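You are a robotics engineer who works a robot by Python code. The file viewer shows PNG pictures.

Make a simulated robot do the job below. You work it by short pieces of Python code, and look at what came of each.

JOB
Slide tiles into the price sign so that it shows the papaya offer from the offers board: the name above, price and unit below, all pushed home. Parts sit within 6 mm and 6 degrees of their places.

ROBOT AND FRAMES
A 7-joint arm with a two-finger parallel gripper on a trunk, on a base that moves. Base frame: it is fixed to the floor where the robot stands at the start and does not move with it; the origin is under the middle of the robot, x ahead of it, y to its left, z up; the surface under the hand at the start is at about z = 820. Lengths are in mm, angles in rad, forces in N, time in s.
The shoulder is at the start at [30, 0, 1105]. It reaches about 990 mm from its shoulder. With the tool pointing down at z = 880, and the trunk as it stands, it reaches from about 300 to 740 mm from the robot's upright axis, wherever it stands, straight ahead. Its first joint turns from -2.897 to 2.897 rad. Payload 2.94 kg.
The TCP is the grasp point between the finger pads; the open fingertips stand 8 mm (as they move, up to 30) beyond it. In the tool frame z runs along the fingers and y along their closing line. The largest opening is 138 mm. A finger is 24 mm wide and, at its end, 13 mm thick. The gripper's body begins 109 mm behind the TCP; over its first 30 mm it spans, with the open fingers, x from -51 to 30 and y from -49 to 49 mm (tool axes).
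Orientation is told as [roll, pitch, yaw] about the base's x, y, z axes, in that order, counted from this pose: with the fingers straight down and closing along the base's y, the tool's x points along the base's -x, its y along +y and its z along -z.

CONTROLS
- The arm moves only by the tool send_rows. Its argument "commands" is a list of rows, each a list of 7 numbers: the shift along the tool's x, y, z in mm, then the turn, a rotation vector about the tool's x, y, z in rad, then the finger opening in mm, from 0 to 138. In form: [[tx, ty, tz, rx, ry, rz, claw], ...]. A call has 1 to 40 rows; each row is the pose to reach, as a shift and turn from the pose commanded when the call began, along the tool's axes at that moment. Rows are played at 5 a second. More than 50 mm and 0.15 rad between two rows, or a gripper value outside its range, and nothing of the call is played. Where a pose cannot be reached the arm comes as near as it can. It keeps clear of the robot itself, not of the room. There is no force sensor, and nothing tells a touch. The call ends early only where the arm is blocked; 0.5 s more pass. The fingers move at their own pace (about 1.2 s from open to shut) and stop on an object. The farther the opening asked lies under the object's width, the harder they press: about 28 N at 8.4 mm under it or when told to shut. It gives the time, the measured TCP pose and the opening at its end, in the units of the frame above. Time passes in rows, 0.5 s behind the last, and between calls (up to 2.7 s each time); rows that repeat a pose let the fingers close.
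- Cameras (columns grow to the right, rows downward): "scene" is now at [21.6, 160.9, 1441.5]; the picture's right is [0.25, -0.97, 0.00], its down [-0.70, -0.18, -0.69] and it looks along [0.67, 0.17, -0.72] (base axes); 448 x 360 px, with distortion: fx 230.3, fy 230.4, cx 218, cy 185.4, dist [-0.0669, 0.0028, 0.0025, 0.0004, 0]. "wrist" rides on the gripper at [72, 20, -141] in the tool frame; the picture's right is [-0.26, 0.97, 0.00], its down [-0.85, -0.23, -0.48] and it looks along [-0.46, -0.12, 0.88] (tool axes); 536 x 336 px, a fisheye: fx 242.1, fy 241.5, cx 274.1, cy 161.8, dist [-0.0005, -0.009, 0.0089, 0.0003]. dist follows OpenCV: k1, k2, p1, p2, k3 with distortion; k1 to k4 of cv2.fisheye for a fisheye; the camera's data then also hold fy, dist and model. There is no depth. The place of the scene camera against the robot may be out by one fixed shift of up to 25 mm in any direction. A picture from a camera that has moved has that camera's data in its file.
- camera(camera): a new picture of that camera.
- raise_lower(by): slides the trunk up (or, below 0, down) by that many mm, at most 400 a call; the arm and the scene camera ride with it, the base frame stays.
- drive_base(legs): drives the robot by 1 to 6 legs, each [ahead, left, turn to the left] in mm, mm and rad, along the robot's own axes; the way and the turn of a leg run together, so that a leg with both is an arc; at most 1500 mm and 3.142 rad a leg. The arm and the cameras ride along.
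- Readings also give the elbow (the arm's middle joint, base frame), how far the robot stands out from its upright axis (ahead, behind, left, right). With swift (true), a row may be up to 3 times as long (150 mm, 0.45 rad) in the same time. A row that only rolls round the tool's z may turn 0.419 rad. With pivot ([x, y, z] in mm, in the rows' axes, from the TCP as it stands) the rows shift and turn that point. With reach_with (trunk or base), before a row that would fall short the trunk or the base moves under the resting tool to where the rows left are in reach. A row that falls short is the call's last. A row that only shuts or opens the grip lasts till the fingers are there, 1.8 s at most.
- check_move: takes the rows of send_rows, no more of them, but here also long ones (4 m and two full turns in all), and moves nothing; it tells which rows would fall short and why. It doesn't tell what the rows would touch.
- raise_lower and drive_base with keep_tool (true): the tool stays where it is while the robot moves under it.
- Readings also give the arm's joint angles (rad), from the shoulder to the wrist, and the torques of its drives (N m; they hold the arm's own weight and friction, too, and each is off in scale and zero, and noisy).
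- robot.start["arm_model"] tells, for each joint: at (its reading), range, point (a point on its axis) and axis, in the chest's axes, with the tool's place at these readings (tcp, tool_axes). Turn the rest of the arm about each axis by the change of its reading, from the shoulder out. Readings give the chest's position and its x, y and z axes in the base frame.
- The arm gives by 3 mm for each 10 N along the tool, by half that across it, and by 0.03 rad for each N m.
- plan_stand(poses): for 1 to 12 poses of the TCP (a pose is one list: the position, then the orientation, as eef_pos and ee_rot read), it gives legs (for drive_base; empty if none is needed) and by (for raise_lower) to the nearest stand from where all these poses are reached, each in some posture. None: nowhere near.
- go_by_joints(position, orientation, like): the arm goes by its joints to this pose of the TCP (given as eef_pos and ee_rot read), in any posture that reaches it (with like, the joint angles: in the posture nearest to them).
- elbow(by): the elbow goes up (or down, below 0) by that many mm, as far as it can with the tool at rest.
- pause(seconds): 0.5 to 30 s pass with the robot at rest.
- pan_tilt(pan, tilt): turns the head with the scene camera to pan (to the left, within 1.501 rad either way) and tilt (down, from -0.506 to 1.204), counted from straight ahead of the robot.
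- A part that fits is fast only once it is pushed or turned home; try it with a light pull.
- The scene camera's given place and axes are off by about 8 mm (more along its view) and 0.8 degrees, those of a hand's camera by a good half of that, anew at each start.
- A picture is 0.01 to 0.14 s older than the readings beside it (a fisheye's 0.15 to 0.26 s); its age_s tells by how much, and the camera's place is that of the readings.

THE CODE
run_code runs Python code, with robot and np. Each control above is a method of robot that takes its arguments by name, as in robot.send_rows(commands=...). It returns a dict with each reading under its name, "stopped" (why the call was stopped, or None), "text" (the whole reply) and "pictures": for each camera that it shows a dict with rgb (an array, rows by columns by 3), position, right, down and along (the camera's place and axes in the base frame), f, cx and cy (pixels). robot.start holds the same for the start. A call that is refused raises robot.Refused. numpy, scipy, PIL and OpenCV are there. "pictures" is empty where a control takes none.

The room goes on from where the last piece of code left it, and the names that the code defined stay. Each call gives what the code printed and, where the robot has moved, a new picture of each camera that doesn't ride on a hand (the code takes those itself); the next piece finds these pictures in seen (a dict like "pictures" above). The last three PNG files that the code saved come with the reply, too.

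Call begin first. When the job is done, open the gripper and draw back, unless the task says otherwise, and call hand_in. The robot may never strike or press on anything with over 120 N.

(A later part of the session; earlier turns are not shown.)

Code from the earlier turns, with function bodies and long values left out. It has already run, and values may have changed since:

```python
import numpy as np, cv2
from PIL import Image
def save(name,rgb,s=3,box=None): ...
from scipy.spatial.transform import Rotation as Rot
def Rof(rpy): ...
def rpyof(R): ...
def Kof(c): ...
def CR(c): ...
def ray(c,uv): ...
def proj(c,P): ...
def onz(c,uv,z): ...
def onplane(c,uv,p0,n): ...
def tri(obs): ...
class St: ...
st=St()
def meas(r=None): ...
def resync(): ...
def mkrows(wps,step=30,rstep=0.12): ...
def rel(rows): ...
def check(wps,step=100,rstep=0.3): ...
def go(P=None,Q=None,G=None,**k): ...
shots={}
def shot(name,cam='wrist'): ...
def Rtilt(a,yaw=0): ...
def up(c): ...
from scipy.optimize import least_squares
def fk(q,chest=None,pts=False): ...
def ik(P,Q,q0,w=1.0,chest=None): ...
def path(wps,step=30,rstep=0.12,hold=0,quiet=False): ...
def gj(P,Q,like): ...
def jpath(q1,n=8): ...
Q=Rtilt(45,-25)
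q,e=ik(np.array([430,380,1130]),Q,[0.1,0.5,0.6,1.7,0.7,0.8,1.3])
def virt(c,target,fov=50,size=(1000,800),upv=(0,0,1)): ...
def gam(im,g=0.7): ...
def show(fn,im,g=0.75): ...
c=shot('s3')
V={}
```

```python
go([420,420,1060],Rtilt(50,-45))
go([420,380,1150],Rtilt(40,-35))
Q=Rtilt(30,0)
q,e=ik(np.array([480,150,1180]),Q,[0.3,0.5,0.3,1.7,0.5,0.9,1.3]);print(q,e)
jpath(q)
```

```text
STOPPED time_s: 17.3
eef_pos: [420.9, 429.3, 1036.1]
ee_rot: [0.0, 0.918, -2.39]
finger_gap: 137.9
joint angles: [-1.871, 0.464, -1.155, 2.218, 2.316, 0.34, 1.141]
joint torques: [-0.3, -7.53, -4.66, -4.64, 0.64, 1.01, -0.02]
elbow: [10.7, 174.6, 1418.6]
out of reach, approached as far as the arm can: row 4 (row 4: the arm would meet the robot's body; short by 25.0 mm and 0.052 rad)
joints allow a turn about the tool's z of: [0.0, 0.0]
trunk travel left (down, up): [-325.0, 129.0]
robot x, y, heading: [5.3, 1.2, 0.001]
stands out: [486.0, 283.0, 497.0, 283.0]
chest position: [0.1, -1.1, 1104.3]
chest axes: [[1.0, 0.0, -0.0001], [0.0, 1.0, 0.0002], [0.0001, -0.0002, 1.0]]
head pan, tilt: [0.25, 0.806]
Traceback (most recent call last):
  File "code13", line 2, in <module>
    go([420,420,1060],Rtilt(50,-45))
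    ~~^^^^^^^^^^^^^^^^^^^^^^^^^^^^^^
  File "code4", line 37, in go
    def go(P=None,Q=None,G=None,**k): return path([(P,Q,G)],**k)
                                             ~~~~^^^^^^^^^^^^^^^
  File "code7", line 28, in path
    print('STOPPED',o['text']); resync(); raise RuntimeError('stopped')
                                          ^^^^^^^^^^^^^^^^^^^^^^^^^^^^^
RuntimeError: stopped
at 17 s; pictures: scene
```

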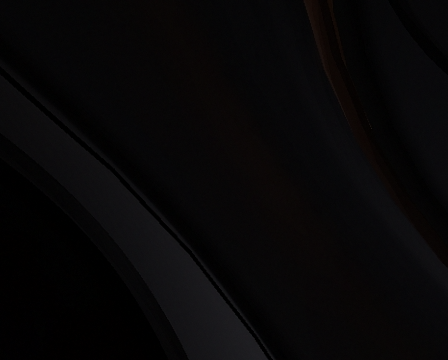

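```python
Q=Rtilt(30,0)
q,e=ik(np.array([480,200,1180]),Q,[0.3,0.5,0.3,1.7,0.5,0.9,1.3]);print(q,e)
jpath(q,12)
print()
jpath(np.array([-0.46,0.3,0.27,2.22,2.67,0.34,0.24]))
```

```text
[0.18 0.21 0.38 1.57 0.45 1.3  1.66] 0.003376971183736921
0.0 tcp [ 420.43  427.77 1036.11] z [ 0.58  0.54 -0.61] elbow [   8.65  173.85 1420.01] wrist [ 262.91  280.01 1201.45]
0.09 tcp [ 428.59  444.63 1036.03] z [ 0.5   0.61 -0.61] elbow [  39.57  171.09 1422.11] wrist [ 292.56  277.87 1202.38]
0.18 tcp [ 434.37  455.99 1040.85] z [ 0.41  0.68 -0.61] elbow [  68.21  162.77 1424.36] wrist [ 321.98  272.11 1206.8 ]
0.27 tcp [ 438.71  460.62 1050.69] z [ 0.32  0.73 -0.6 ] elbow [  93.6   149.65 1426.76] wrist [ 350.77  262.6  1215.12]
0.36 tcp [ 442.43  457.49 1064.79] z [ 0.24  0.77 -0.6 ] elbow [ 115.    132.66 1429.32] wrist [ 378.44  249.2  1227.58]
0.45 tcp [ 446.16  445.88 1081.71] z [ 0.15  0.79 -0.6 ] elbow [ 131.86  112.83 1432.03] wrist [ 404.37  231.84 1244.26]
0.55 tcp [ 450.36  425.46 1099.81] z [ 0.08  0.79 -0.61] elbow [ 143.9    91.24 1434.85] wrist [ 427.8   210.58 1265.03]
0.64 tcp [ 455.32  396.25 1117.62] z [ 0.03  0.77 -0.63] elbow [ 151.05   68.97 1437.77] wrist [ 447.89  185.67 1289.63]
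0.73 tcp [ 461.15  358.56 1134.27] z [-0.01  0.74 -0.67] elbow [ 153.48   47.09 1440.74] wrist [ 463.8   157.64 1317.6 ]
0.82 tcp [ 467.68  312.85 1149.64] z [-0.03  0.68 -0.73] elbow [ 151.59   26.56 1443.73] wrist [ 474.77  127.28 1348.37]
0.91 tcp [ 474.34  259.74 1164.42] z [-0.02  0.6  -0.8 ] elbow [ 145.96    8.2  1446.69] wrist [ 480.26   95.65 1381.27]
1.0 tcp [ 480.  200. 1180.] z [ 0.    0.5  -0.87] elbow [ 137.31   -7.3  1449.56] wrist [ 480.01   63.98 1415.55]

0.0 tcp [ 420.43  427.77 1036.11] z [ 0.58  0.54 -0.61] elbow [   8.65  173.85 1420.01] wrist [ 262.91  280.01 1201.45]
0.14 tcp [ 423.86  421.09 1005.4 ] z [ 0.54  0.54 -0.65] elbow [  40.89  172.28 1421.42] wrist [ 275.97  275.09 1180.89]
0.29 tcp [425.05 416.97 984.63] z [ 0.51  0.54 -0.67] elbow [  70.55  164.38 1423.24] wrist [ 286.25  269.29 1166.03]
0.43 tcp [425.62 415.55 974.08] z [ 0.48  0.56 -0.67] elbow [  96.48  151.09 1425.5 ] wrist [ 294.3   263.24 1157.21]
0.57 tcp [426.89 416.28 973.48] z [ 0.46  0.58 -0.67] elbow [ 117.8   133.55 1428.21] wrist [ 300.65  257.16 1154.39]
0.71 tcp [429.69 418.19 982.08] z [ 0.46  0.61 -0.64] elbow [ 133.91  113.02 1431.32] wrist [ 305.71  251.05 1157.24]
0.86 tcp [434.22 420.14 998.66] z [ 0.46  0.64 -0.61] elbow [ 144.5    90.8  1434.76] wrist [ 309.63  244.75 1165.09]
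1.0 tcp [ 440.16  421.15 1021.64] z [ 0.47  0.67 -0.57] elbow [ 149.59   68.21 1438.45] wrist [ 312.34  238.17 1177.08]
at 17 s; pictures: none, as the robot has not moved
```

```python
try:
    go(G=40.)
except RuntimeError as e: pass
gj([480,200,1180],Q,q)
print(st.r['text'])
```

```text
t 18.4 pos [ 420.9  429.3 1035.9] err [ 0.   0.  -0.2] rerr [-0.   -0.    0.11] gap 40.5 q [-1.87  0.46 -1.16  2.22  2.32  0.34  1.14]
t 22.9 None pos [ 479.7  199.9 1179.8] err [-0.3 -0.1 -0.2] rerr [0.19 0.1  0.27] q [0.13 0.21 0.32 1.57 0.47 1.3  1.64]
time_s: 22.9
eef_pos: [479.7, 199.9, 1179.8]
ee_rot: [-0.002, 0.527, -1.567]
finger_gap: 40.5
joint angles: [0.133, 0.208, 0.321, 1.571, 0.469, 1.304, 1.641]
joint torques: [-0.93, -10.16, 1.1, -5.51, 1.09, -0.12, 0.03]
elbow: [134.7, -1.0, 1449.9]
trunk travel left (down, up): [-325.0, 129.0]
robot x, y, heading: [5.3, 1.2, 0.001]
stands out: [527.0, 283.0, 283.0, 283.0]
chest position: [0.0, -1.0, 1104.3]
chest axes: [[1.0, 0.0, 0.0002], [0.0, 1.0, 0.0001], [-0.0002, -0.0001, 1.0]]
head pan, tilt: [0.25, 0.806]
at 23 s; pictures: scene
```

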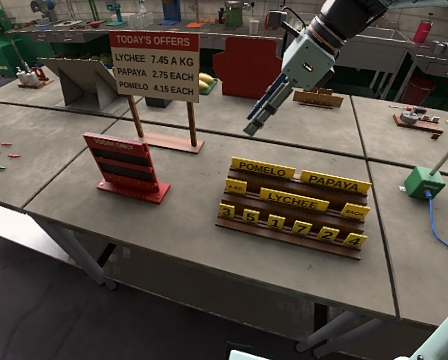

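```python
go([480,50,1180],Rtilt(15,0),138.)
o=robot.drive_base(legs=[[0,170,0]]); st.r=o; resync(); print(o['text'])
o=robot.pan_tilt(pan=0.0,tilt=0.85); st.r=o
c=shot('r1'); save('a.png',c['rgb'],2.5)
```

```text
t 24.4 pos [ 479.5   47.9 1181.9] err [-0.5 -2.1  1.9] rerr [ 0.18 -0.17  0.06] gap 138.0 q [0.22 0.18 0.2  1.51 0.23 1.45 1.52]
time_s: 26.3
eef_pos: [479.2, 217.2, 1180.2]
ee_rot: [0.003, 0.261, -1.571]
finger_gap: 137.7
joint angles: [0.22, 0.183, 0.202, 1.515, 0.227, 1.454, 1.522]
joint torques: [-0.25, -10.27, 0.45, -5.54, 0.59, 0.07, -0.03]
elbow: [125.6, 154.4, 1450.2]
trunk travel left (down, up): [-325.0, 129.0]
robot x, y, heading: [2.6, 169.3, -0.001]
stands out: [572.0, 283.0, 283.0, 283.0]
chest position: [-0.7, 168.3, 1103.6]
chest axes: [[1.0, -0.0015, 0.0], [0.0015, 1.0, -0.0006], [0.0, 0.0006, 1.0]]
head pan, tilt: [0.25, 0.806]
at 27 s; pictures: scene, a.png
```

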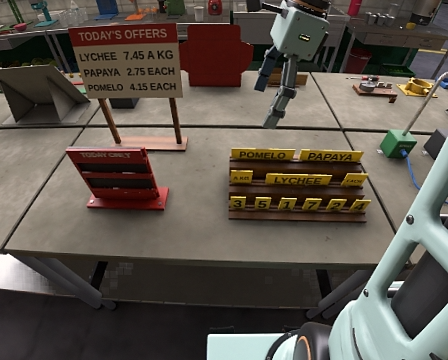

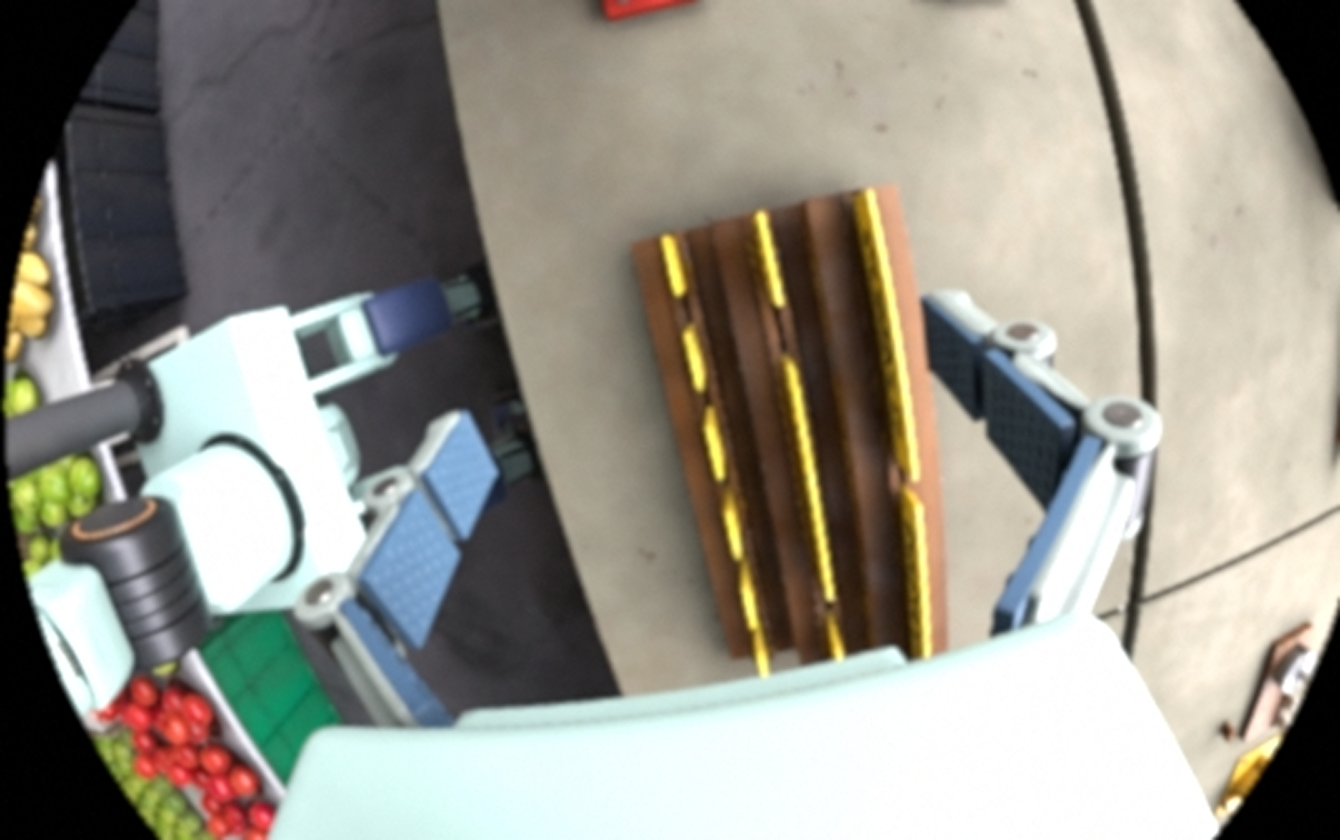

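```python
S1=dict(seen['scene'])
go([480,-40,1100],Rtilt(20,0)); shot('r2')
go([450,-60,1100],Rtilt(10,45)); shot('r3')
go([420,-60,1070],Rof([0,-0.25,0])); shot('r4')
go([420,150,1070],Rof([0,-0.25,0])); shot('r5')
for k,fn in zip(['r2','r4','r5'],'abc'):
    print(k,shots[k]['position'])
V['r2']=virt(shots['r2'],(480,-60,930),80,upv=(1,0,0)); show('a.png',V['r2']['rgb'])
V['r4']=virt(shots['r4'],(480,-40,930),65); show('b.png',V['r4']['rgb'])
V['r5']=virt(shots['r5'],(480,130,930),65); show('c.png',V['r5']['rgb'])
```

```text
t 29.7 pos [ 480.1  -40.2 1102. ] err [ 0.1 -0.2  2. ] rerr [ 0.17 -0.16 -0.01] gap 138.2 q [0.59 0.47 0.01 1.35 0.29 1.52 0.93]
t 31.6 pos [ 451.   -60.4 1099.9] err [ 1.  -0.4 -0.1] rerr [0.1  0.18 0.15] gap 138.2 q [0.58 0.42 0.09 1.4  0.01 1.5  0.28]
t 33.7 pos [ 420.6  -62.2 1070.9] err [ 0.6 -2.2  0.9] rerr [ 0.11 -0.17  0.14] gap 138.2 q [ 0.76  0.1   0.15  1.94  0.17  0.91 -0.7 ]
t 36.7 pos [ 420.2  148.8 1068.7] err [ 0.2 -1.2 -1.3] rerr [-0.28 -0.06 -0.19] gap 138.2 q [-0.31 -0.11 -0.34  2.16 -0.04  0.84 -0.01]
r2 [ 498.2  -21.6 1259.2]
r4 [ 314.5  -42.7 1188.5]
r5 [ 315.3  169.5 1188.3]
at 37 s; pictures: scene, a.png, b.png, c.png
```

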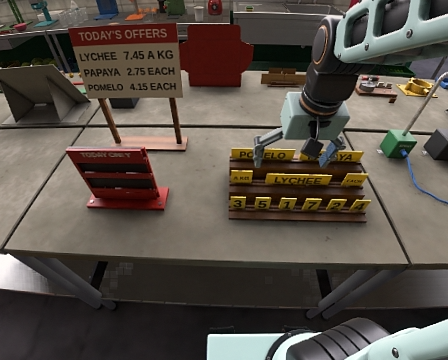

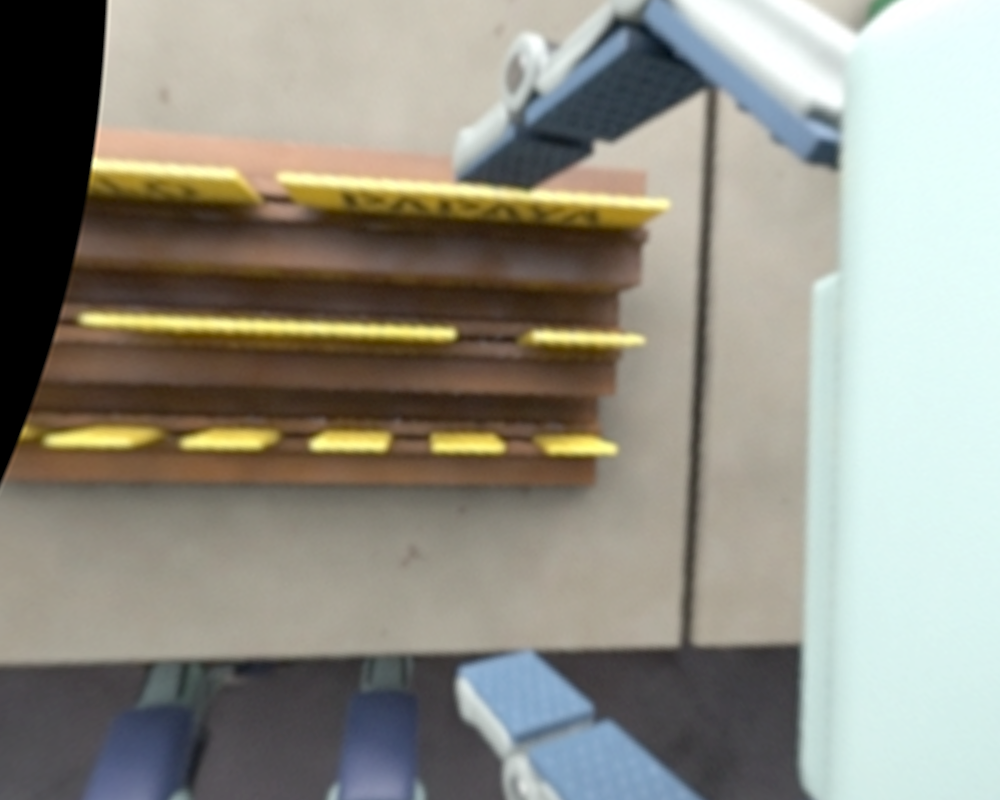

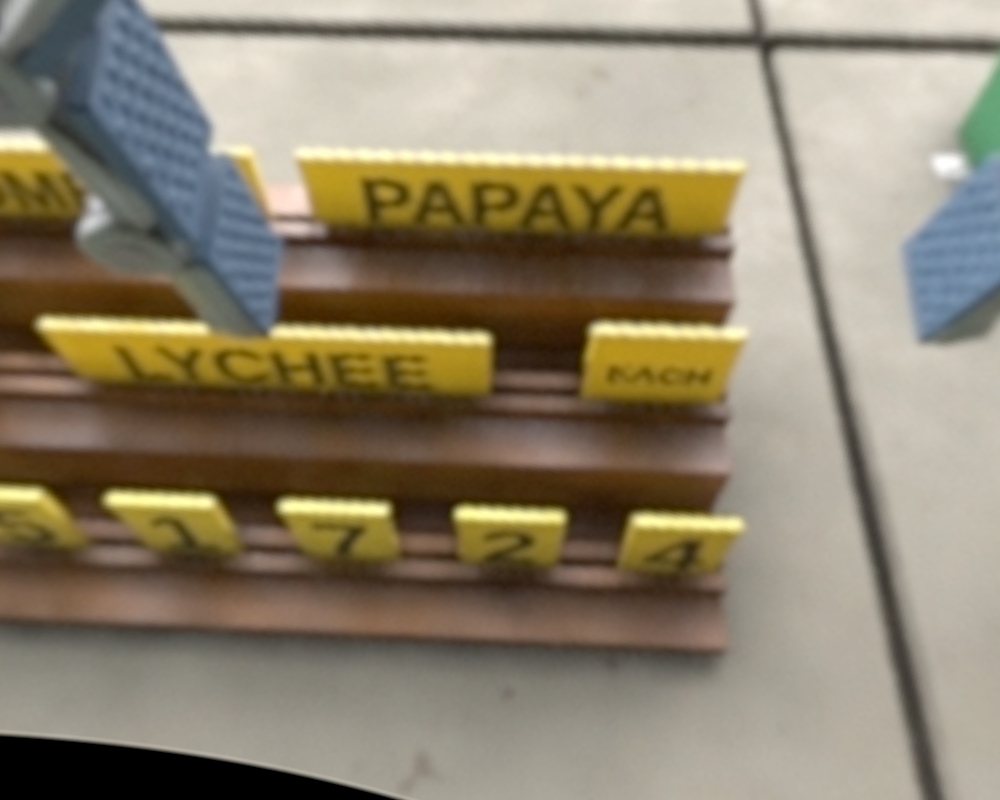

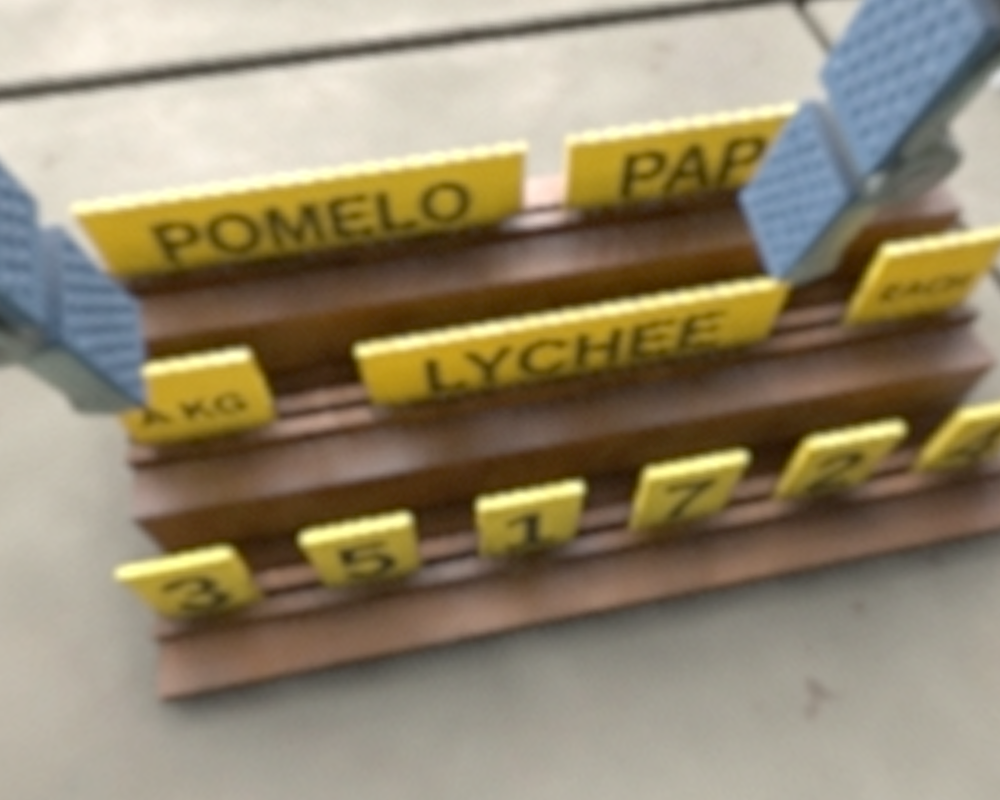

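```python
obs={
'PL':dict(r2=(279,177),r4=(298,152),r5=(568,139)),'PR':dict(r2=(668,205),r4=(745,164)),
'EL':dict(r2=(533,338),r4=(592,327),r5=(888,245)),'ER':dict(r2=(645,341),r4=(747,332)),
'4L':dict(r2=(543,446),r4=(630,520)),'4R':dict(r2=(618,450),r4=(744,524)),
'2L':dict(r2=(432,444),r4=(455,512),r5=(808,440)),'2R':dict(r2=(505,447),r4=(566,514),r5=(905,425)),
'7L':dict(r2=(311,443),r4=(278,504),r5=(645,470)),'7R':dict(r2=(388,446),r4=(391,506),r5=(748,454)),
'1L':dict(r2=(181,441),r4=(104,497),r5=(476,502)),'1R':dict(r2=(262,443),r4=(215,499),r5=(584,485)),
'5L':dict(r2=(45,440),r5=(300,537)),'5R':dict(r2=(127,441),r5=(411,517)),
'LyL':dict(r2=(80,319),r4=(38,322),r5=(355,349)),'LyR':dict(r2=(457,335),r4=(492,337),r5=(785,283)),
'PoR':dict(r2=(238,171),r4=(250,150),r5=(526,146)),
'rackFR':dict(r2=(595,485),r4=(724,648)),'step2R':dict(r2=(613,393),r4=(727,475)),'step3R':dict(r2=(640,284),r4=(732,305)),
'spot':dict(r2=(412,552),r4=(420,770),r5=(818,692)),
'signTB':dict(s2=(504,42),s3=(643,172)),'signTF':dict(s2=(402,52),s3=(576,180)),'signBaseFR':dict(s2=(397,755),s3=(530,735)),'signBaseBR':dict(s2=(640,622),s3=(678,612)),
'signBaseFL':dict(s2=(116,235),s3=(263,403)),'screw':dict(s2=(418,680),s3=(540,677)),'screw2':dict(s2=(163,226),s3=(294,396)),
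'mid':dict(s2=(460,412),s3=(585,458)),'low':dict(s2=(466,573),s3=(573,587)),'top':dict(s2=(452,213),s3=(600,297)),
}
for k,d in obs.items():
    P,e=tri([(V[n],uv) for n,uv in d.items()]); print(k,P,e)
print('PoL',onz(V['r5'],(73,208),1000))
```

```text
PL [601.12  58.56 944.48] [array([-11.7, -16.4]), array([-8. ,  6.3]), array([19.3,  6. ])]
PR [ 581.15 -142.84  961.16] [array([-0.2,  0. ]), array([ 0.3, -0.1])]
EL [521.86 -75.74 921.67] [array([ -7.3, -12.3]), array([-7. ,  2.4]), array([21.8,  5.1])]
ER [ 513.03 -141.38  932.9 ] [array([-1.3, -0. ]), array([ 1.8, -0.3])]
4L [448.31 -93.25 888.79] [array([ 1.5, -0. ]), array([-2.3,  0.2])]
4R [ 445.56 -139.84  892.98] [array([-0.3, -0. ]), array([ 0.5, -0. ])]
2L [455.51 -18.42 875.42] [array([ -6.2, -10.1]), array([-5.7,  2.9]), array([18.7,  5.5])]
2R [453.21 -65.91 877.03] [array([ -5.4, -10.3]), array([-6.7,  5.9]), array([19.3,  2.2])]
7L [457.83  58.97 874.71] [array([ -9.4, -11.4]), array([-5.6,  4. ]), array([20.4,  6.8])]
7R [455.8   10.13 875.56] [array([ -7.4, -12. ]), array([-7.5,  7.1]), array([20.8,  3.5])]
1L [459.83 136.65 874.82] [array([-10.3, -11. ]), array([-7.6,  4.1]), array([20. ,  7.6])]
1R [458.34  87.9  874.62] [array([ -8.3, -11.6]), array([-8.4,  7. ]), array([19.4,  4.4])]
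5L [459.2  214.01 878.33] [array([-15. ,  -6.7]), array([17.4,  9.5])]
5R [458.05 167.53 877.62] [array([-12.4,  -6.9]), array([15.7,  8.8])]
LyL [531.34 175.28 905.91] [array([-12.5, -12.4]), array([-9.6,  5. ]), array([19.6,  6.9])]
LyR [525.45 -32.12 904.84] [array([ -8.9, -14. ]), array([-7.9,  7.8]), array([22.9,  2.3])]
PoR [602.78  79.54 943.65] [array([-14.3, -14.9]), array([-4.3,  6.8]), array([17.4,  5. ])]
rackFR [ 411.53 -141.21  834.9 ] [array([-0.5, -0. ]), array([ 0.9, -0.1])]
step2R [ 480.82 -144.02  867.83] [array([-0.3, -0. ]), array([ 0.5, -0.1])]
step3R [ 548.51 -146.93  907.36] [array([-1.7,  0. ]), array([ 2.2, -0.4])]
spot [362.21  -3.64 801.43] [array([-3.9, -8.1]), array([-5.3,  4.6]), array([15.3,  4.9])]
signTB [ 513.06  511.7  1033.65] [array([0.9, 1.7]), array([-0.7, -1.1])]
signTF [ 495.67  518.68 1033.7 ] [array([0.5, 0.8]), array([-0.4, -0.6])]
signBaseFR [465.29 493.24 817.89] [array([0. , 0.2]), array([-0. , -0.2])]
signBaseBR [547.97 487.61 830.73] [array([-0.1, -0.7]), array([0.2, 0.5])]
signBaseFL [468.   734.02 836.95] [array([0., 0.]), array([-0., -0.])]
screw [478.77 503.15 834.42] [array([0.2, 1.6]), array([-0.3, -1.2])]
screw2 [486.66 733.11 833.48] [array([0.5, 0.7]), array([-0.3, -0.5])]
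mid [499.27 508.89 940.31] [array([-0.2, -0.6]), array([0.2, 0.4])]
low [498.42 507.44 872.1 ] [array([-0. , -0.1]), array([0. , 0.1])]
top [ 499.41  509.49 1001.54] [array([-0.9, -1.9]), array([0.8, 1.3])]
PoL [ 545.69  264.3  1000.  ]
at 37 s; pictures: none, as the robot has not moved
```

```python
def shot(name,cam='wrist',wait=0.8):
    if wait: st.r=robot.pause(seconds=wait)
    o=robot.camera(camera=cam)
    c=dict(o['pictures'][cam]); c['tp'],c['tR']=meas(); c['gap']=st.r['finger_gap']; c['q']=np.array(st.r['joint angles']); shots[name]=c; return c
c=shot('r5b')
for k in ('r5','r5b'): print(k,shots[k]['position'],shots[k]['along']*100,shots[k]['tp'],shots[k]['age_s'])
V['r5b']=virt(c,(480,130,930),65); show('c.png',V['r5b']['rgb'])
print(st.r['text'])
```

```text
r5 [ 315.3  169.5 1188.3] [ 66.25 -12.87 -73.79] [ 420.2  148.8 1068.7] 0.23
r5b [ 313.7  166.  1188.4] [ 66.11 -12.35 -74.  ] [ 418.8  147.4 1068.7] 0.229
time_s: 37.5
eef_pos: [418.8, 147.4, 1068.7]
ee_rot: [0.004, -0.25, -0.001]
finger_gap: 138.2
joint angles: [-0.304, -0.106, -0.344, 2.155, -0.03, 0.838, -0.024]
joint torques: [-0.48, -5.95, 0.6, -5.43, 0.03, -0.58, -0.05]
elbow: [28.5, 154.0, 1466.3]
trunk travel left (down, up): [-325.0, 129.0]
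robot x, y, heading: [2.6, 168.8, -0.001]
stands out: [440.0, 283.0, 283.0, 283.0]
chest position: [-0.6, 168.0, 1104.8]
chest axes: [[1.0, -0.0014, 0.0], [0.0014, 1.0, 0.0], [0.0, 0.0, 1.0]]
head pan, tilt: [0.0, 0.848]
at 37 s; pictures: scene, c.png
```

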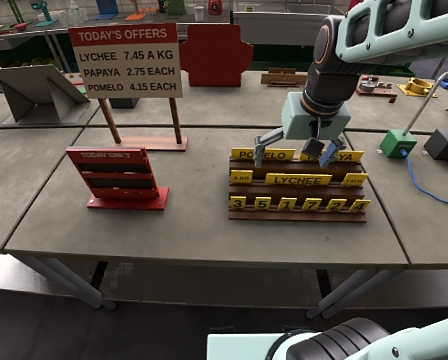

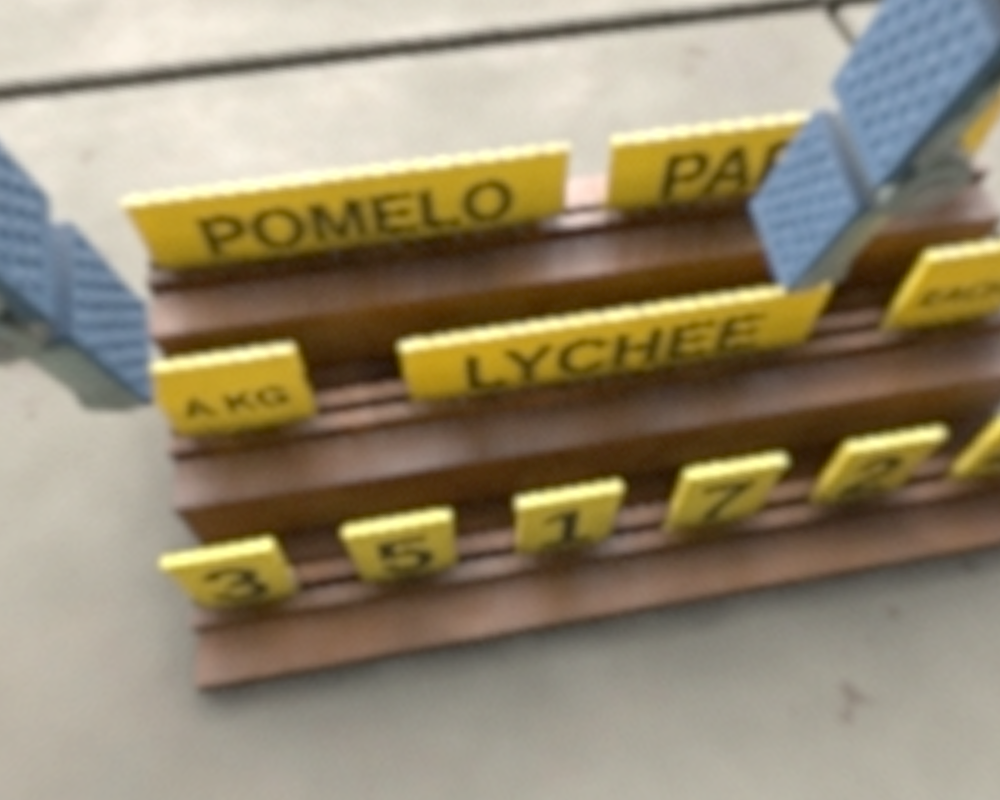

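```python
go([430,-40,1060],Rof([0,-0.25,0])); shot('r4')
go([450,-40,1060],Rtilt(10,45)); shot('r3')
go([480,-60,1070],Rtilt(20,0)); shot('r2')
go([470,120,1060],Rtilt(35,0)); shot('r6')
go([470,60,1060],Rtilt(10,-40)); shot('r7')
for k in ('s2','s3','r2','r3','r4','r5b','r6','r7'):
    c=shots[k]; print(k,c['tR'].T@(c['position']-c['tp']), Rot.from_matrix(c['tR'].T@CR(c)).as_rotvec()*57.296)
V['r2']=virt(shots['r2'],(480,-60,930),80,upv=(1,0,0)); show('a.png',V['r2']['rgb'])
V['r4']=virt(shots['r4'],(480,-40,930),70); show('b.png',V['r4']['rgb'])
V['r6']=virt(shots['r6'],(490,130,930),80,upv=(1,0,0)); show('c.png',V['r6']['rgb'])
```

```text
t 39.3 pos [ 427.   -41.1 1061.4] err [-3.  -1.1  1.4] rerr [ 0.39  0.17 -0.02] gap 138.2 q [-0.02  0.12 -0.62  1.97  0.27  0.89 -0.75]
t 42.1 pos [ 450.7  -40.8 1059. ] err [ 0.7 -0.8 -1. ] rerr [0.22 0.14 0.07] gap 138.2 q [-0.04  0.51 -0.75  1.52  0.36  1.43  0.02]
t 44.8 pos [ 480.6  -60.8 1071.8] err [ 0.6 -0.8  1.8] rerr [0.11 0.16 0.1 ] gap 138.2 q [ 0.11  0.65 -0.82  1.35  0.68  1.63  0.61]
t 47.5 pos [ 470.2  119.7 1061.5] err [ 0.2 -0.3  1.5] rerr [-0.11 -0.38 -0.27] gap 138.2 q [-0.14  0.46 -0.74  1.72  0.8   1.53  0.74]
t 50.1 pos [ 472.2   59.2 1059.5] err [ 2.2 -0.8 -0.5] rerr [-0.11  0.09 -0.06] gap 138.2 q [-0.52  0.35 -1.05  1.82  0.52  1.16  1.56]
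s2 [  71.68   19.15 -142.11] [-20.04 -25.96 102.78]
s3 [  72.51   20.75 -144.04] [-19.86 -26.02 102.67]
r2 [  71.38   18.91 -140.69] [-19.91 -25.91 102.77]
r3 [  72.15   18.43 -142.58] [-19.85 -25.99 102.59]
r4 [  71.14   19.36 -141.11] [-19.86 -26.1  102.77]
r5b [  72.24   19.06 -141.91] [-19.72 -26.03 102.73]
r6 [  71.48   18.35 -140.48] [-19.69 -25.97 102.58]
r7 [  72.67   19.87 -142.09] [-19.98 -26.18 102.55]
at 51 s; pictures: scene, a.png, b.png, c.png
```

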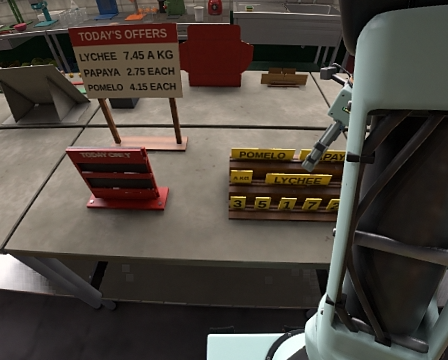

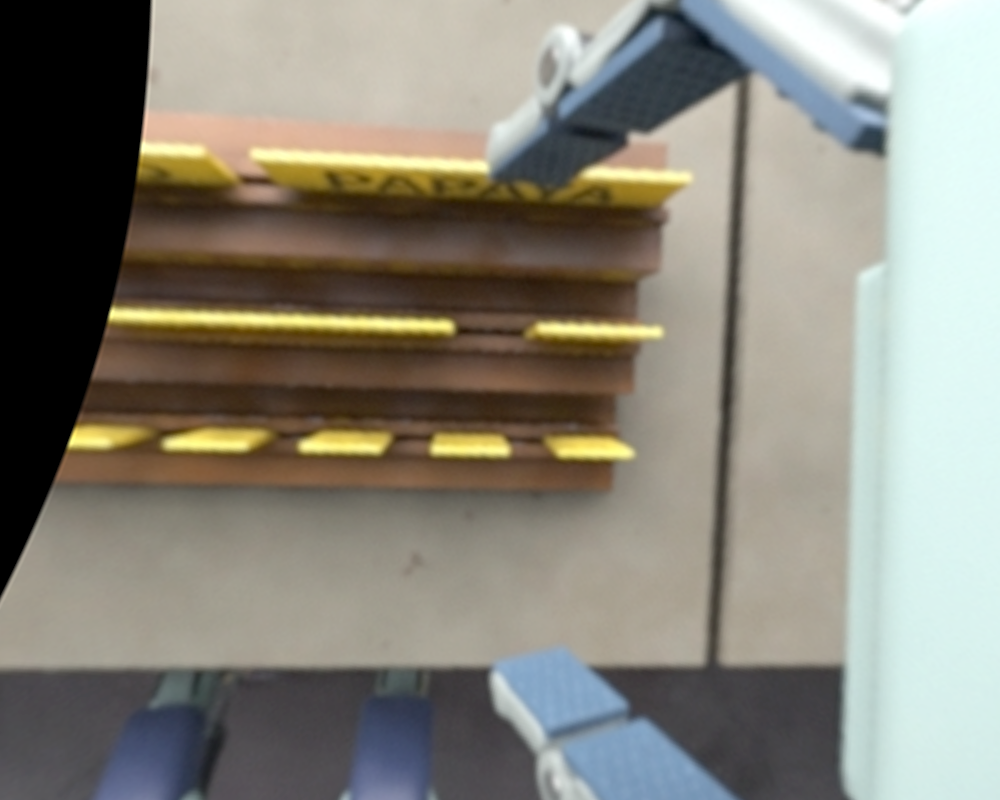

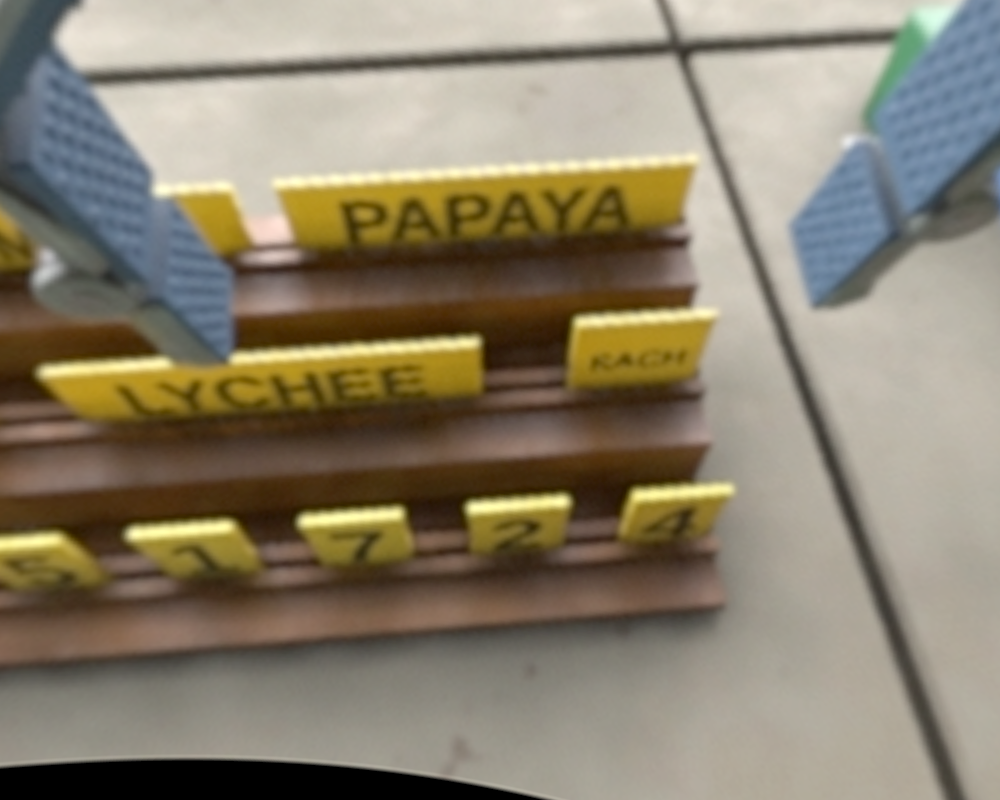

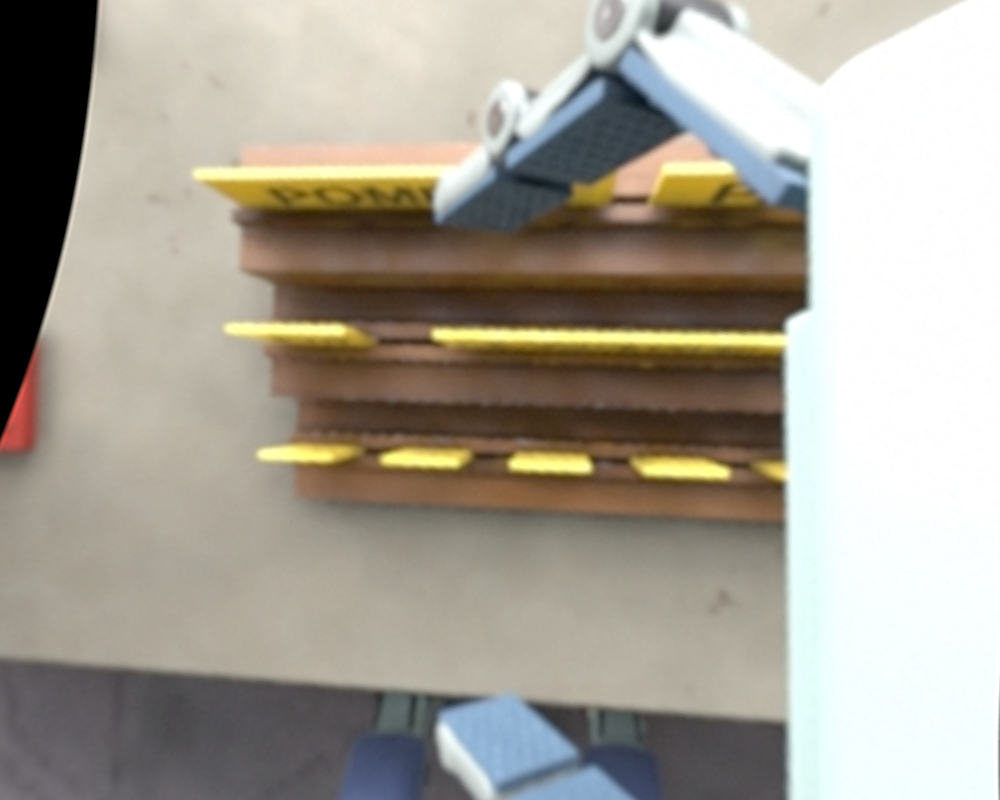

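```python
from scipy.ndimage import map_coordinates, gaussian_filter
obs={'PL':dict(r2=(252,154),r4=(275,185),r6=(666,167)),'PR':dict(r2=(691,177),r4=(696,160)),
'EL':dict(r2=(536,329),r4=(574,319)),'ER':dict(r2=(663,332),r4=(717,313)),
'2L':dict(r2=(431,449),r4=(466,507)),'2R':dict(r2=(510,451),r4=(570,499)),
'7L':dict(r2=(299,448),r4=(298,519),r6=(644,470)),'7R':dict(r2=(383,449),r4=(404,511),r6=(730,472)),
'1L':dict(r2=(162,446),r4=(126,532),r6=(510,464)),'1R':dict(r2=(248,447),r4=(235,523),r6=(592,467)),
'5L':dict(r5b=(341,529),r6=(381,460)),'5R':dict(r5b=(452,512),r6=(463,462)),
'PoL':dict(r5b=(122,202),r6=(194,174)),'AL':dict(r5b=(152,365),r6=(225,329)),'3L':dict(r5b=(161,561),r6=(258,456))}
for k,d in obs.items():
    P,e=tri([(V[n],uv) for n,uv in d.items()]); print(k,P,e)
```

```text
PL [591.7   52.45 953.03] [array([-3.8, -2.6]), array([-1.5,  4.4]), array([ 5.7, -2. ])]
PR [ 582.51 -144.08  958.86] [array([-1.2, -0.1]), array([ 1.2, -0.2])]
EL [515.37 -77.16 934.15] [array([-0.8, -0.1]), array([ 0.9, -0. ])]
ER [ 514.27 -142.2   930.53] [array([-0.8, -0.1]), array([ 0.9, -0.1])]
2L [450.05 -22.45 893.12] [array([-1.4, -0.1]), array([ 1.8, -0. ])]
2R [448.54 -67.52 893.41] [array([-0.6, -0.1]), array([ 0.8, -0. ])]
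7L [452.51  53.06 888.51] [array([-3.6, -3.5]), array([-3.1,  5.5]), array([ 6.3, -0.1])]
7R [451.58   6.99 886.22] [array([-4.4, -4.1]), array([-2.4,  6.2]), array([7.7, 0.2])]
1L [454.7  126.22 890.42] [array([-2.4, -3.8]), array([-4.5,  4.4]), array([4.9, 0.6])]
1R [453.66  80.73 888.77] [array([-3., -4.]), array([-4.6,  5.6]), array([6.4, 0.2])]
5L [456.59 201.51 892.06] [array([-0.2, -0. ]), array([0.1, 0. ])]
5R [455.77 155.57 889.13] [array([0.4, 0.1]), array([-0.3, -0.1])]
PoL [595.23 269.86 957.24] [array([-2.4, -1.2]), array([2.4, 0.9])]
AL [524.92 265.83 934.48] [array([-7.6, -2.8]), array([6.3, 1.9])]
3L [458.04 273.45 892.57] [array([-1.8, -0.4]), array([1.3, 0.3])]
at 51 s; pictures: none, as the robot has not moved
```

```python
CAL=np.zeros(6)   # camera-frame rotvec (deg) and shift (mm)
def cal(c,x=None,extra=None):
    x=CAL if x is None else x
    if extra is not None: x=x+extra
    R=CR(c); R2=R@Rot.from_rotvec(np.radians(x[:3])).as_matrix()
    d=dict(c); d['position']=c['position']+R@x[3:]; d['right'],d['down'],d['along']=R2.T; return d
def chan(c,kind):
    im=c['rgb'].astype(float)
    if kind=='y': return im[...,1]-im[...,2]
    if kind=='r': return im[...,0]-im[...,1]
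    if kind=='l': return im.mean(2)
    if kind=='R': return im[...,0]
    if kind=='G': return im[...,1]
def findedge(ch,uv,nrm,rng=3.0,pol=-1,minstep=25):
    # returns offset along nrm of the strongest edge; pol=-1: value falls along nrm
    s=np.arange(-rng-2.5,rng+2.51,0.25)
    tg=np.array([-nrm[1],nrm[0]])
    pr=np.mean([map_coordinates(ch,[uv[1]+s*nrm[1]+o*tg[1],uv[0]+s*nrm[0]+o*tg[0]],order=1,mode='nearest') for o in (-.7,0,.7)],0)
    g=np.gradient(gaussian_filter(pr,2.0),s); g=np.abs(g) if pol==0 else g*pol
    ok=np.abs(s)<=rng; i=np.argmax(np.where(ok,g,-1e9))
    if g[i]*3<minstep or not ok[i-1] or not ok[i+1]: return None
    lo=i;hi=i
    while lo>0 and g[lo-1]>0.5*g[i] and g[lo-1]<=g[lo]+1e-6: lo-=1
    while hi<len(s)-1 and g[hi+1]>0.5*g[i] and g[hi+1]<=g[hi]+1e-6: hi+=1
    w=g[lo:hi+1]-0.5*g[i]
    return (w*s[lo:hi+1]).sum()/w.sum()
def box_sil(C,R,h,campos,spacing=5,zmin=None,marg=3):
    # silhouette edge samples of a box, in unit coords (-1..1)
    out=[];q=R.T@(campos-C)
    for ax in range(3):
        a,b=[i for i in range(3) if i!=ax]
        for sa in(-1,1):
            for sb in(-1,1):
                if (q[a]*sa>h[a])!=(q[b]*sb>h[b]):
                    L=h[ax]-marg
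                    ts=[0] if L<2 else np.linspace(-L,L,max(2,int(2*L/spacing)+1))/h[ax]
                    for t in ts:
                        u=np.zeros(3);u[ax]=t;u[a]=sa;u[b]=sb
                        if zmin is not None and u[2]*h[2]<zmin: continue
                        out.append((u,ax))
    return out
# gripper mask for open fingers: from pictures' colour
def maskbad(c):
    im=gaussian_filter(c['rgb'].astype(float),(1,1,0))
    m=(im[...,2]>im[...,0]+4)|(im[...,1]>im[...,0]+6)|(im.max(2)<8)
    return cv2.dilate(m.astype(np.uint8),np.ones((9,9),np.uint8))>0
tiles=['4','2','7','1','5','3','E','Ly','A','P','Po']
rowof=dict(zip(tiles,[0]*6+[1]*3+[2]*2)); wof=dict(zip(tiles,[0]*6+[1,2,1,2,2]))
# params: per tile x,y(top centre), rows ztop(3), widths(3), thick, yaw, lean per tile, cal(6), bias
y0=dict(zip(tiles,[-118,-45,30,104,178,252,-110,65,235,-46,172]))
xr=[451,519,587]
x0=np.r_[[xr[rowof[t]]+y0[t]*0.028 for t in tiles],[y0[t] for t in tiles],np.zeros(11),[891,926,958],[45,65,198],6,-1.6,np.zeros(6),0]
HT=60
def tilebox(x,i):
    t=tiles[i];R=Rot.from_euler('ZY',[x[40],x[22+i]],degrees=True).as_matrix()
    top=np.array([x[i],x[11+i],x[33+rowof[t]]]);h=np.array([x[39]/2,x[36+wof[t]]/2,HT/2])
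    return top-R[:,2]*h[2],R,h
names=['r2','r3','r4','r5b','r6','r7']
def gather(x,ex,rng):
    M=[]
    for j,n in enumerate(names):
        c=cal(shots[n],x[41:47],ex[j]);ch=chan(c,'y');bad=maskbad(c)
        for i in range(11):
            C,R,h=tilebox(x,i)
            for u,ax in box_sil(C,R,h,c['position'],zmin=-5):
                P=C+R@(u*h);uv,uv2,uc=proj(c,[P,P+R[:,ax],C+R[:,ax]*u[ax]*h[ax]])
                if not(6<uv[0]<530 and 6<uv[1]<330) or bad[int(uv[1]),int(uv[0])]: continue
                tg=uv2-uv
                if np.linalg.norm(tg)<0.15: continue
                tg/=np.linalg.norm(tg);nr=np.array([tg[1],-tg[0]])
                if nr@(uv-uc)<0:nr=-nr
                o=findedge(ch,uv,nr,rng,-1,40)
                if o is not None:M.append((j,i,*u,*(uv+o*nr),*nr))
    return np.array(M)
def resid(z,M,sp):
    x=z[:48];ex=z[48:].reshape(-1,6)
    B=[tilebox(x,i) for i in range(11)]
    Cs=np.array([b[0] for b in B]);Rs=np.array([b[1] for b in B]);hs=np.array([b[2] for b in B])
    ii=M[:,1].astype(int);P=Cs[ii]+np.einsum('nij,nj->ni',Rs[ii],M[:,2:5]*hs[ii]);r=np.zeros(len(M))
    for j,n in enumerate(names):
        m=M[:,0]==j;r[m]=((proj(cal(shots[n],x[41:47],ex[j]),P[m])-M[m,5:7])*M[m,7:9]).sum(1)+x[47]
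    return np.r_[r,x[41:44]/0.5*.3,x[44:47]/4*.3,x[22:33]/3*.3,x[47],(ex/np.array([.1]*3+[.6]*3)).ravel()*sp]
z=np.r_[x0,np.zeros(6*len(names))]
for rng,sp in ((6,20),(4,20),(2.5,20),(2,1)):
    M=gather(z[:48],z[48:].reshape(-1,6),rng)
    s=least_squares(resid,z,args=(M,sp),loss='soft_l1',f_scale=0.4,max_nfev=25);z=s.x
    print(len(M),'med',np.median(np.abs(s.fun[:len(M)])),'cal',z[41:47],'bias',z[47])
print(z[:11],z[11:22],z[22:33],z[33:41],z[48:].reshape(-1,6),sep='\n')
```

```text
1339 med 0.26092672000376127 cal [-0.24  0.4   0.1  -3.21  1.03 -9.84] bias 0.746781083874761
1390 med 0.2549114353789979 cal [-0.26  0.44  0.09 -3.42  0.97 -9.84] bias 0.9423364889778779
1325 med 0.21975735478677386 cal [-0.22  0.42  0.09 -3.29  1.01 -9.62] bias 0.45329722472743783
1320 med 0.16893261563502807 cal [-0.12  0.48  0.1  -3.71  1.67 -9.56] bias 0.49083195441670774
[445.62 448.02 450.36 452.68 455.08 457.32 517.08 521.63 527.63 588.37 594.6 ]
[-119.47  -45.27   29.26  104.2   179.05  253.48 -112.13   63.65  241.03  -47.41  171.55]
[-0.31 -0.47 -0.67 -0.35 -0.08 -1.07  1.83  1.56  2.05 -1.78 -3.27]
[892.98 922.21 958.69  44.16  62.45 196.84   4.22  -1.84]
[[ 0.02  0.04 -0.    0.18 -0.3   0.37]
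 [ 0.    0.02 -0.02 -0.15  0.01 -0.09]
 [ 0.03 -0.03  0.   -0.06 -0.11  0.04]
 [-0.03 -0.    0.02  0.05  1.04 -0.69]
 [-0.02 -0.01 -0.07 -0.04  0.09  0.12]
 [-0.01 -0.01  0.1   0.03 -0.04 -0.05]]
at 51 s; pictures: none, as the robot has not moved
```

```python
CAL=z[41:47].copy(); XT=z[:48].copy()
def drawline(im,v,A,B,col=(0,255,255),n=2):
    uv=proj(v,np.linspace(A,B,n))
    cv2.polylines(im,[np.round(uv*16).astype(np.int32)],False,col,1,cv2.LINE_AA,4)
def drawbox(im,v,C,R,h,col=(0,255,255)):
    for ax in range(3):
        a,b=[i for i in range(3) if i!=ax]
        for sa in(-1,1):
            for sb in(-1,1):
                u=np.zeros(3);u[a]=sa;u[b]=sb;u1=u.copy();u[ax]=-1;u1[ax]=1
                drawline(im,v,C+R@(u*h),C+R@(u1*h),col)
def drawpads(im,v,c,tip=8,col=(255,0,255)):
    for s_ in(-1,1):
        drawbox(im,v,c['tp']+c['tR']@np.array([0,s_*c['gap']/2,tip-12]),c['tR'],np.array([12,0,12]),col)
for n,fn,t,u_ in (('r4','a.png',(480,-40,930),(0,0,1)),('r6','b.png',(490,130,930),(1,0,0)),('r7','c.png',(490,60,930),(1,0,0))):
    c=cal(shots[n]);v=virt(c,t,85,(1200,900),upv=u_);im=gam(v['rgb'],.8)
    for i in range(11): drawbox(im,v,*tilebox(XT,i))
    drawpads(im,v,c)
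    Image.fromarray(im).save(fn)
```

```text
at 51 s; pictures: a.png, b.png, c.png
```

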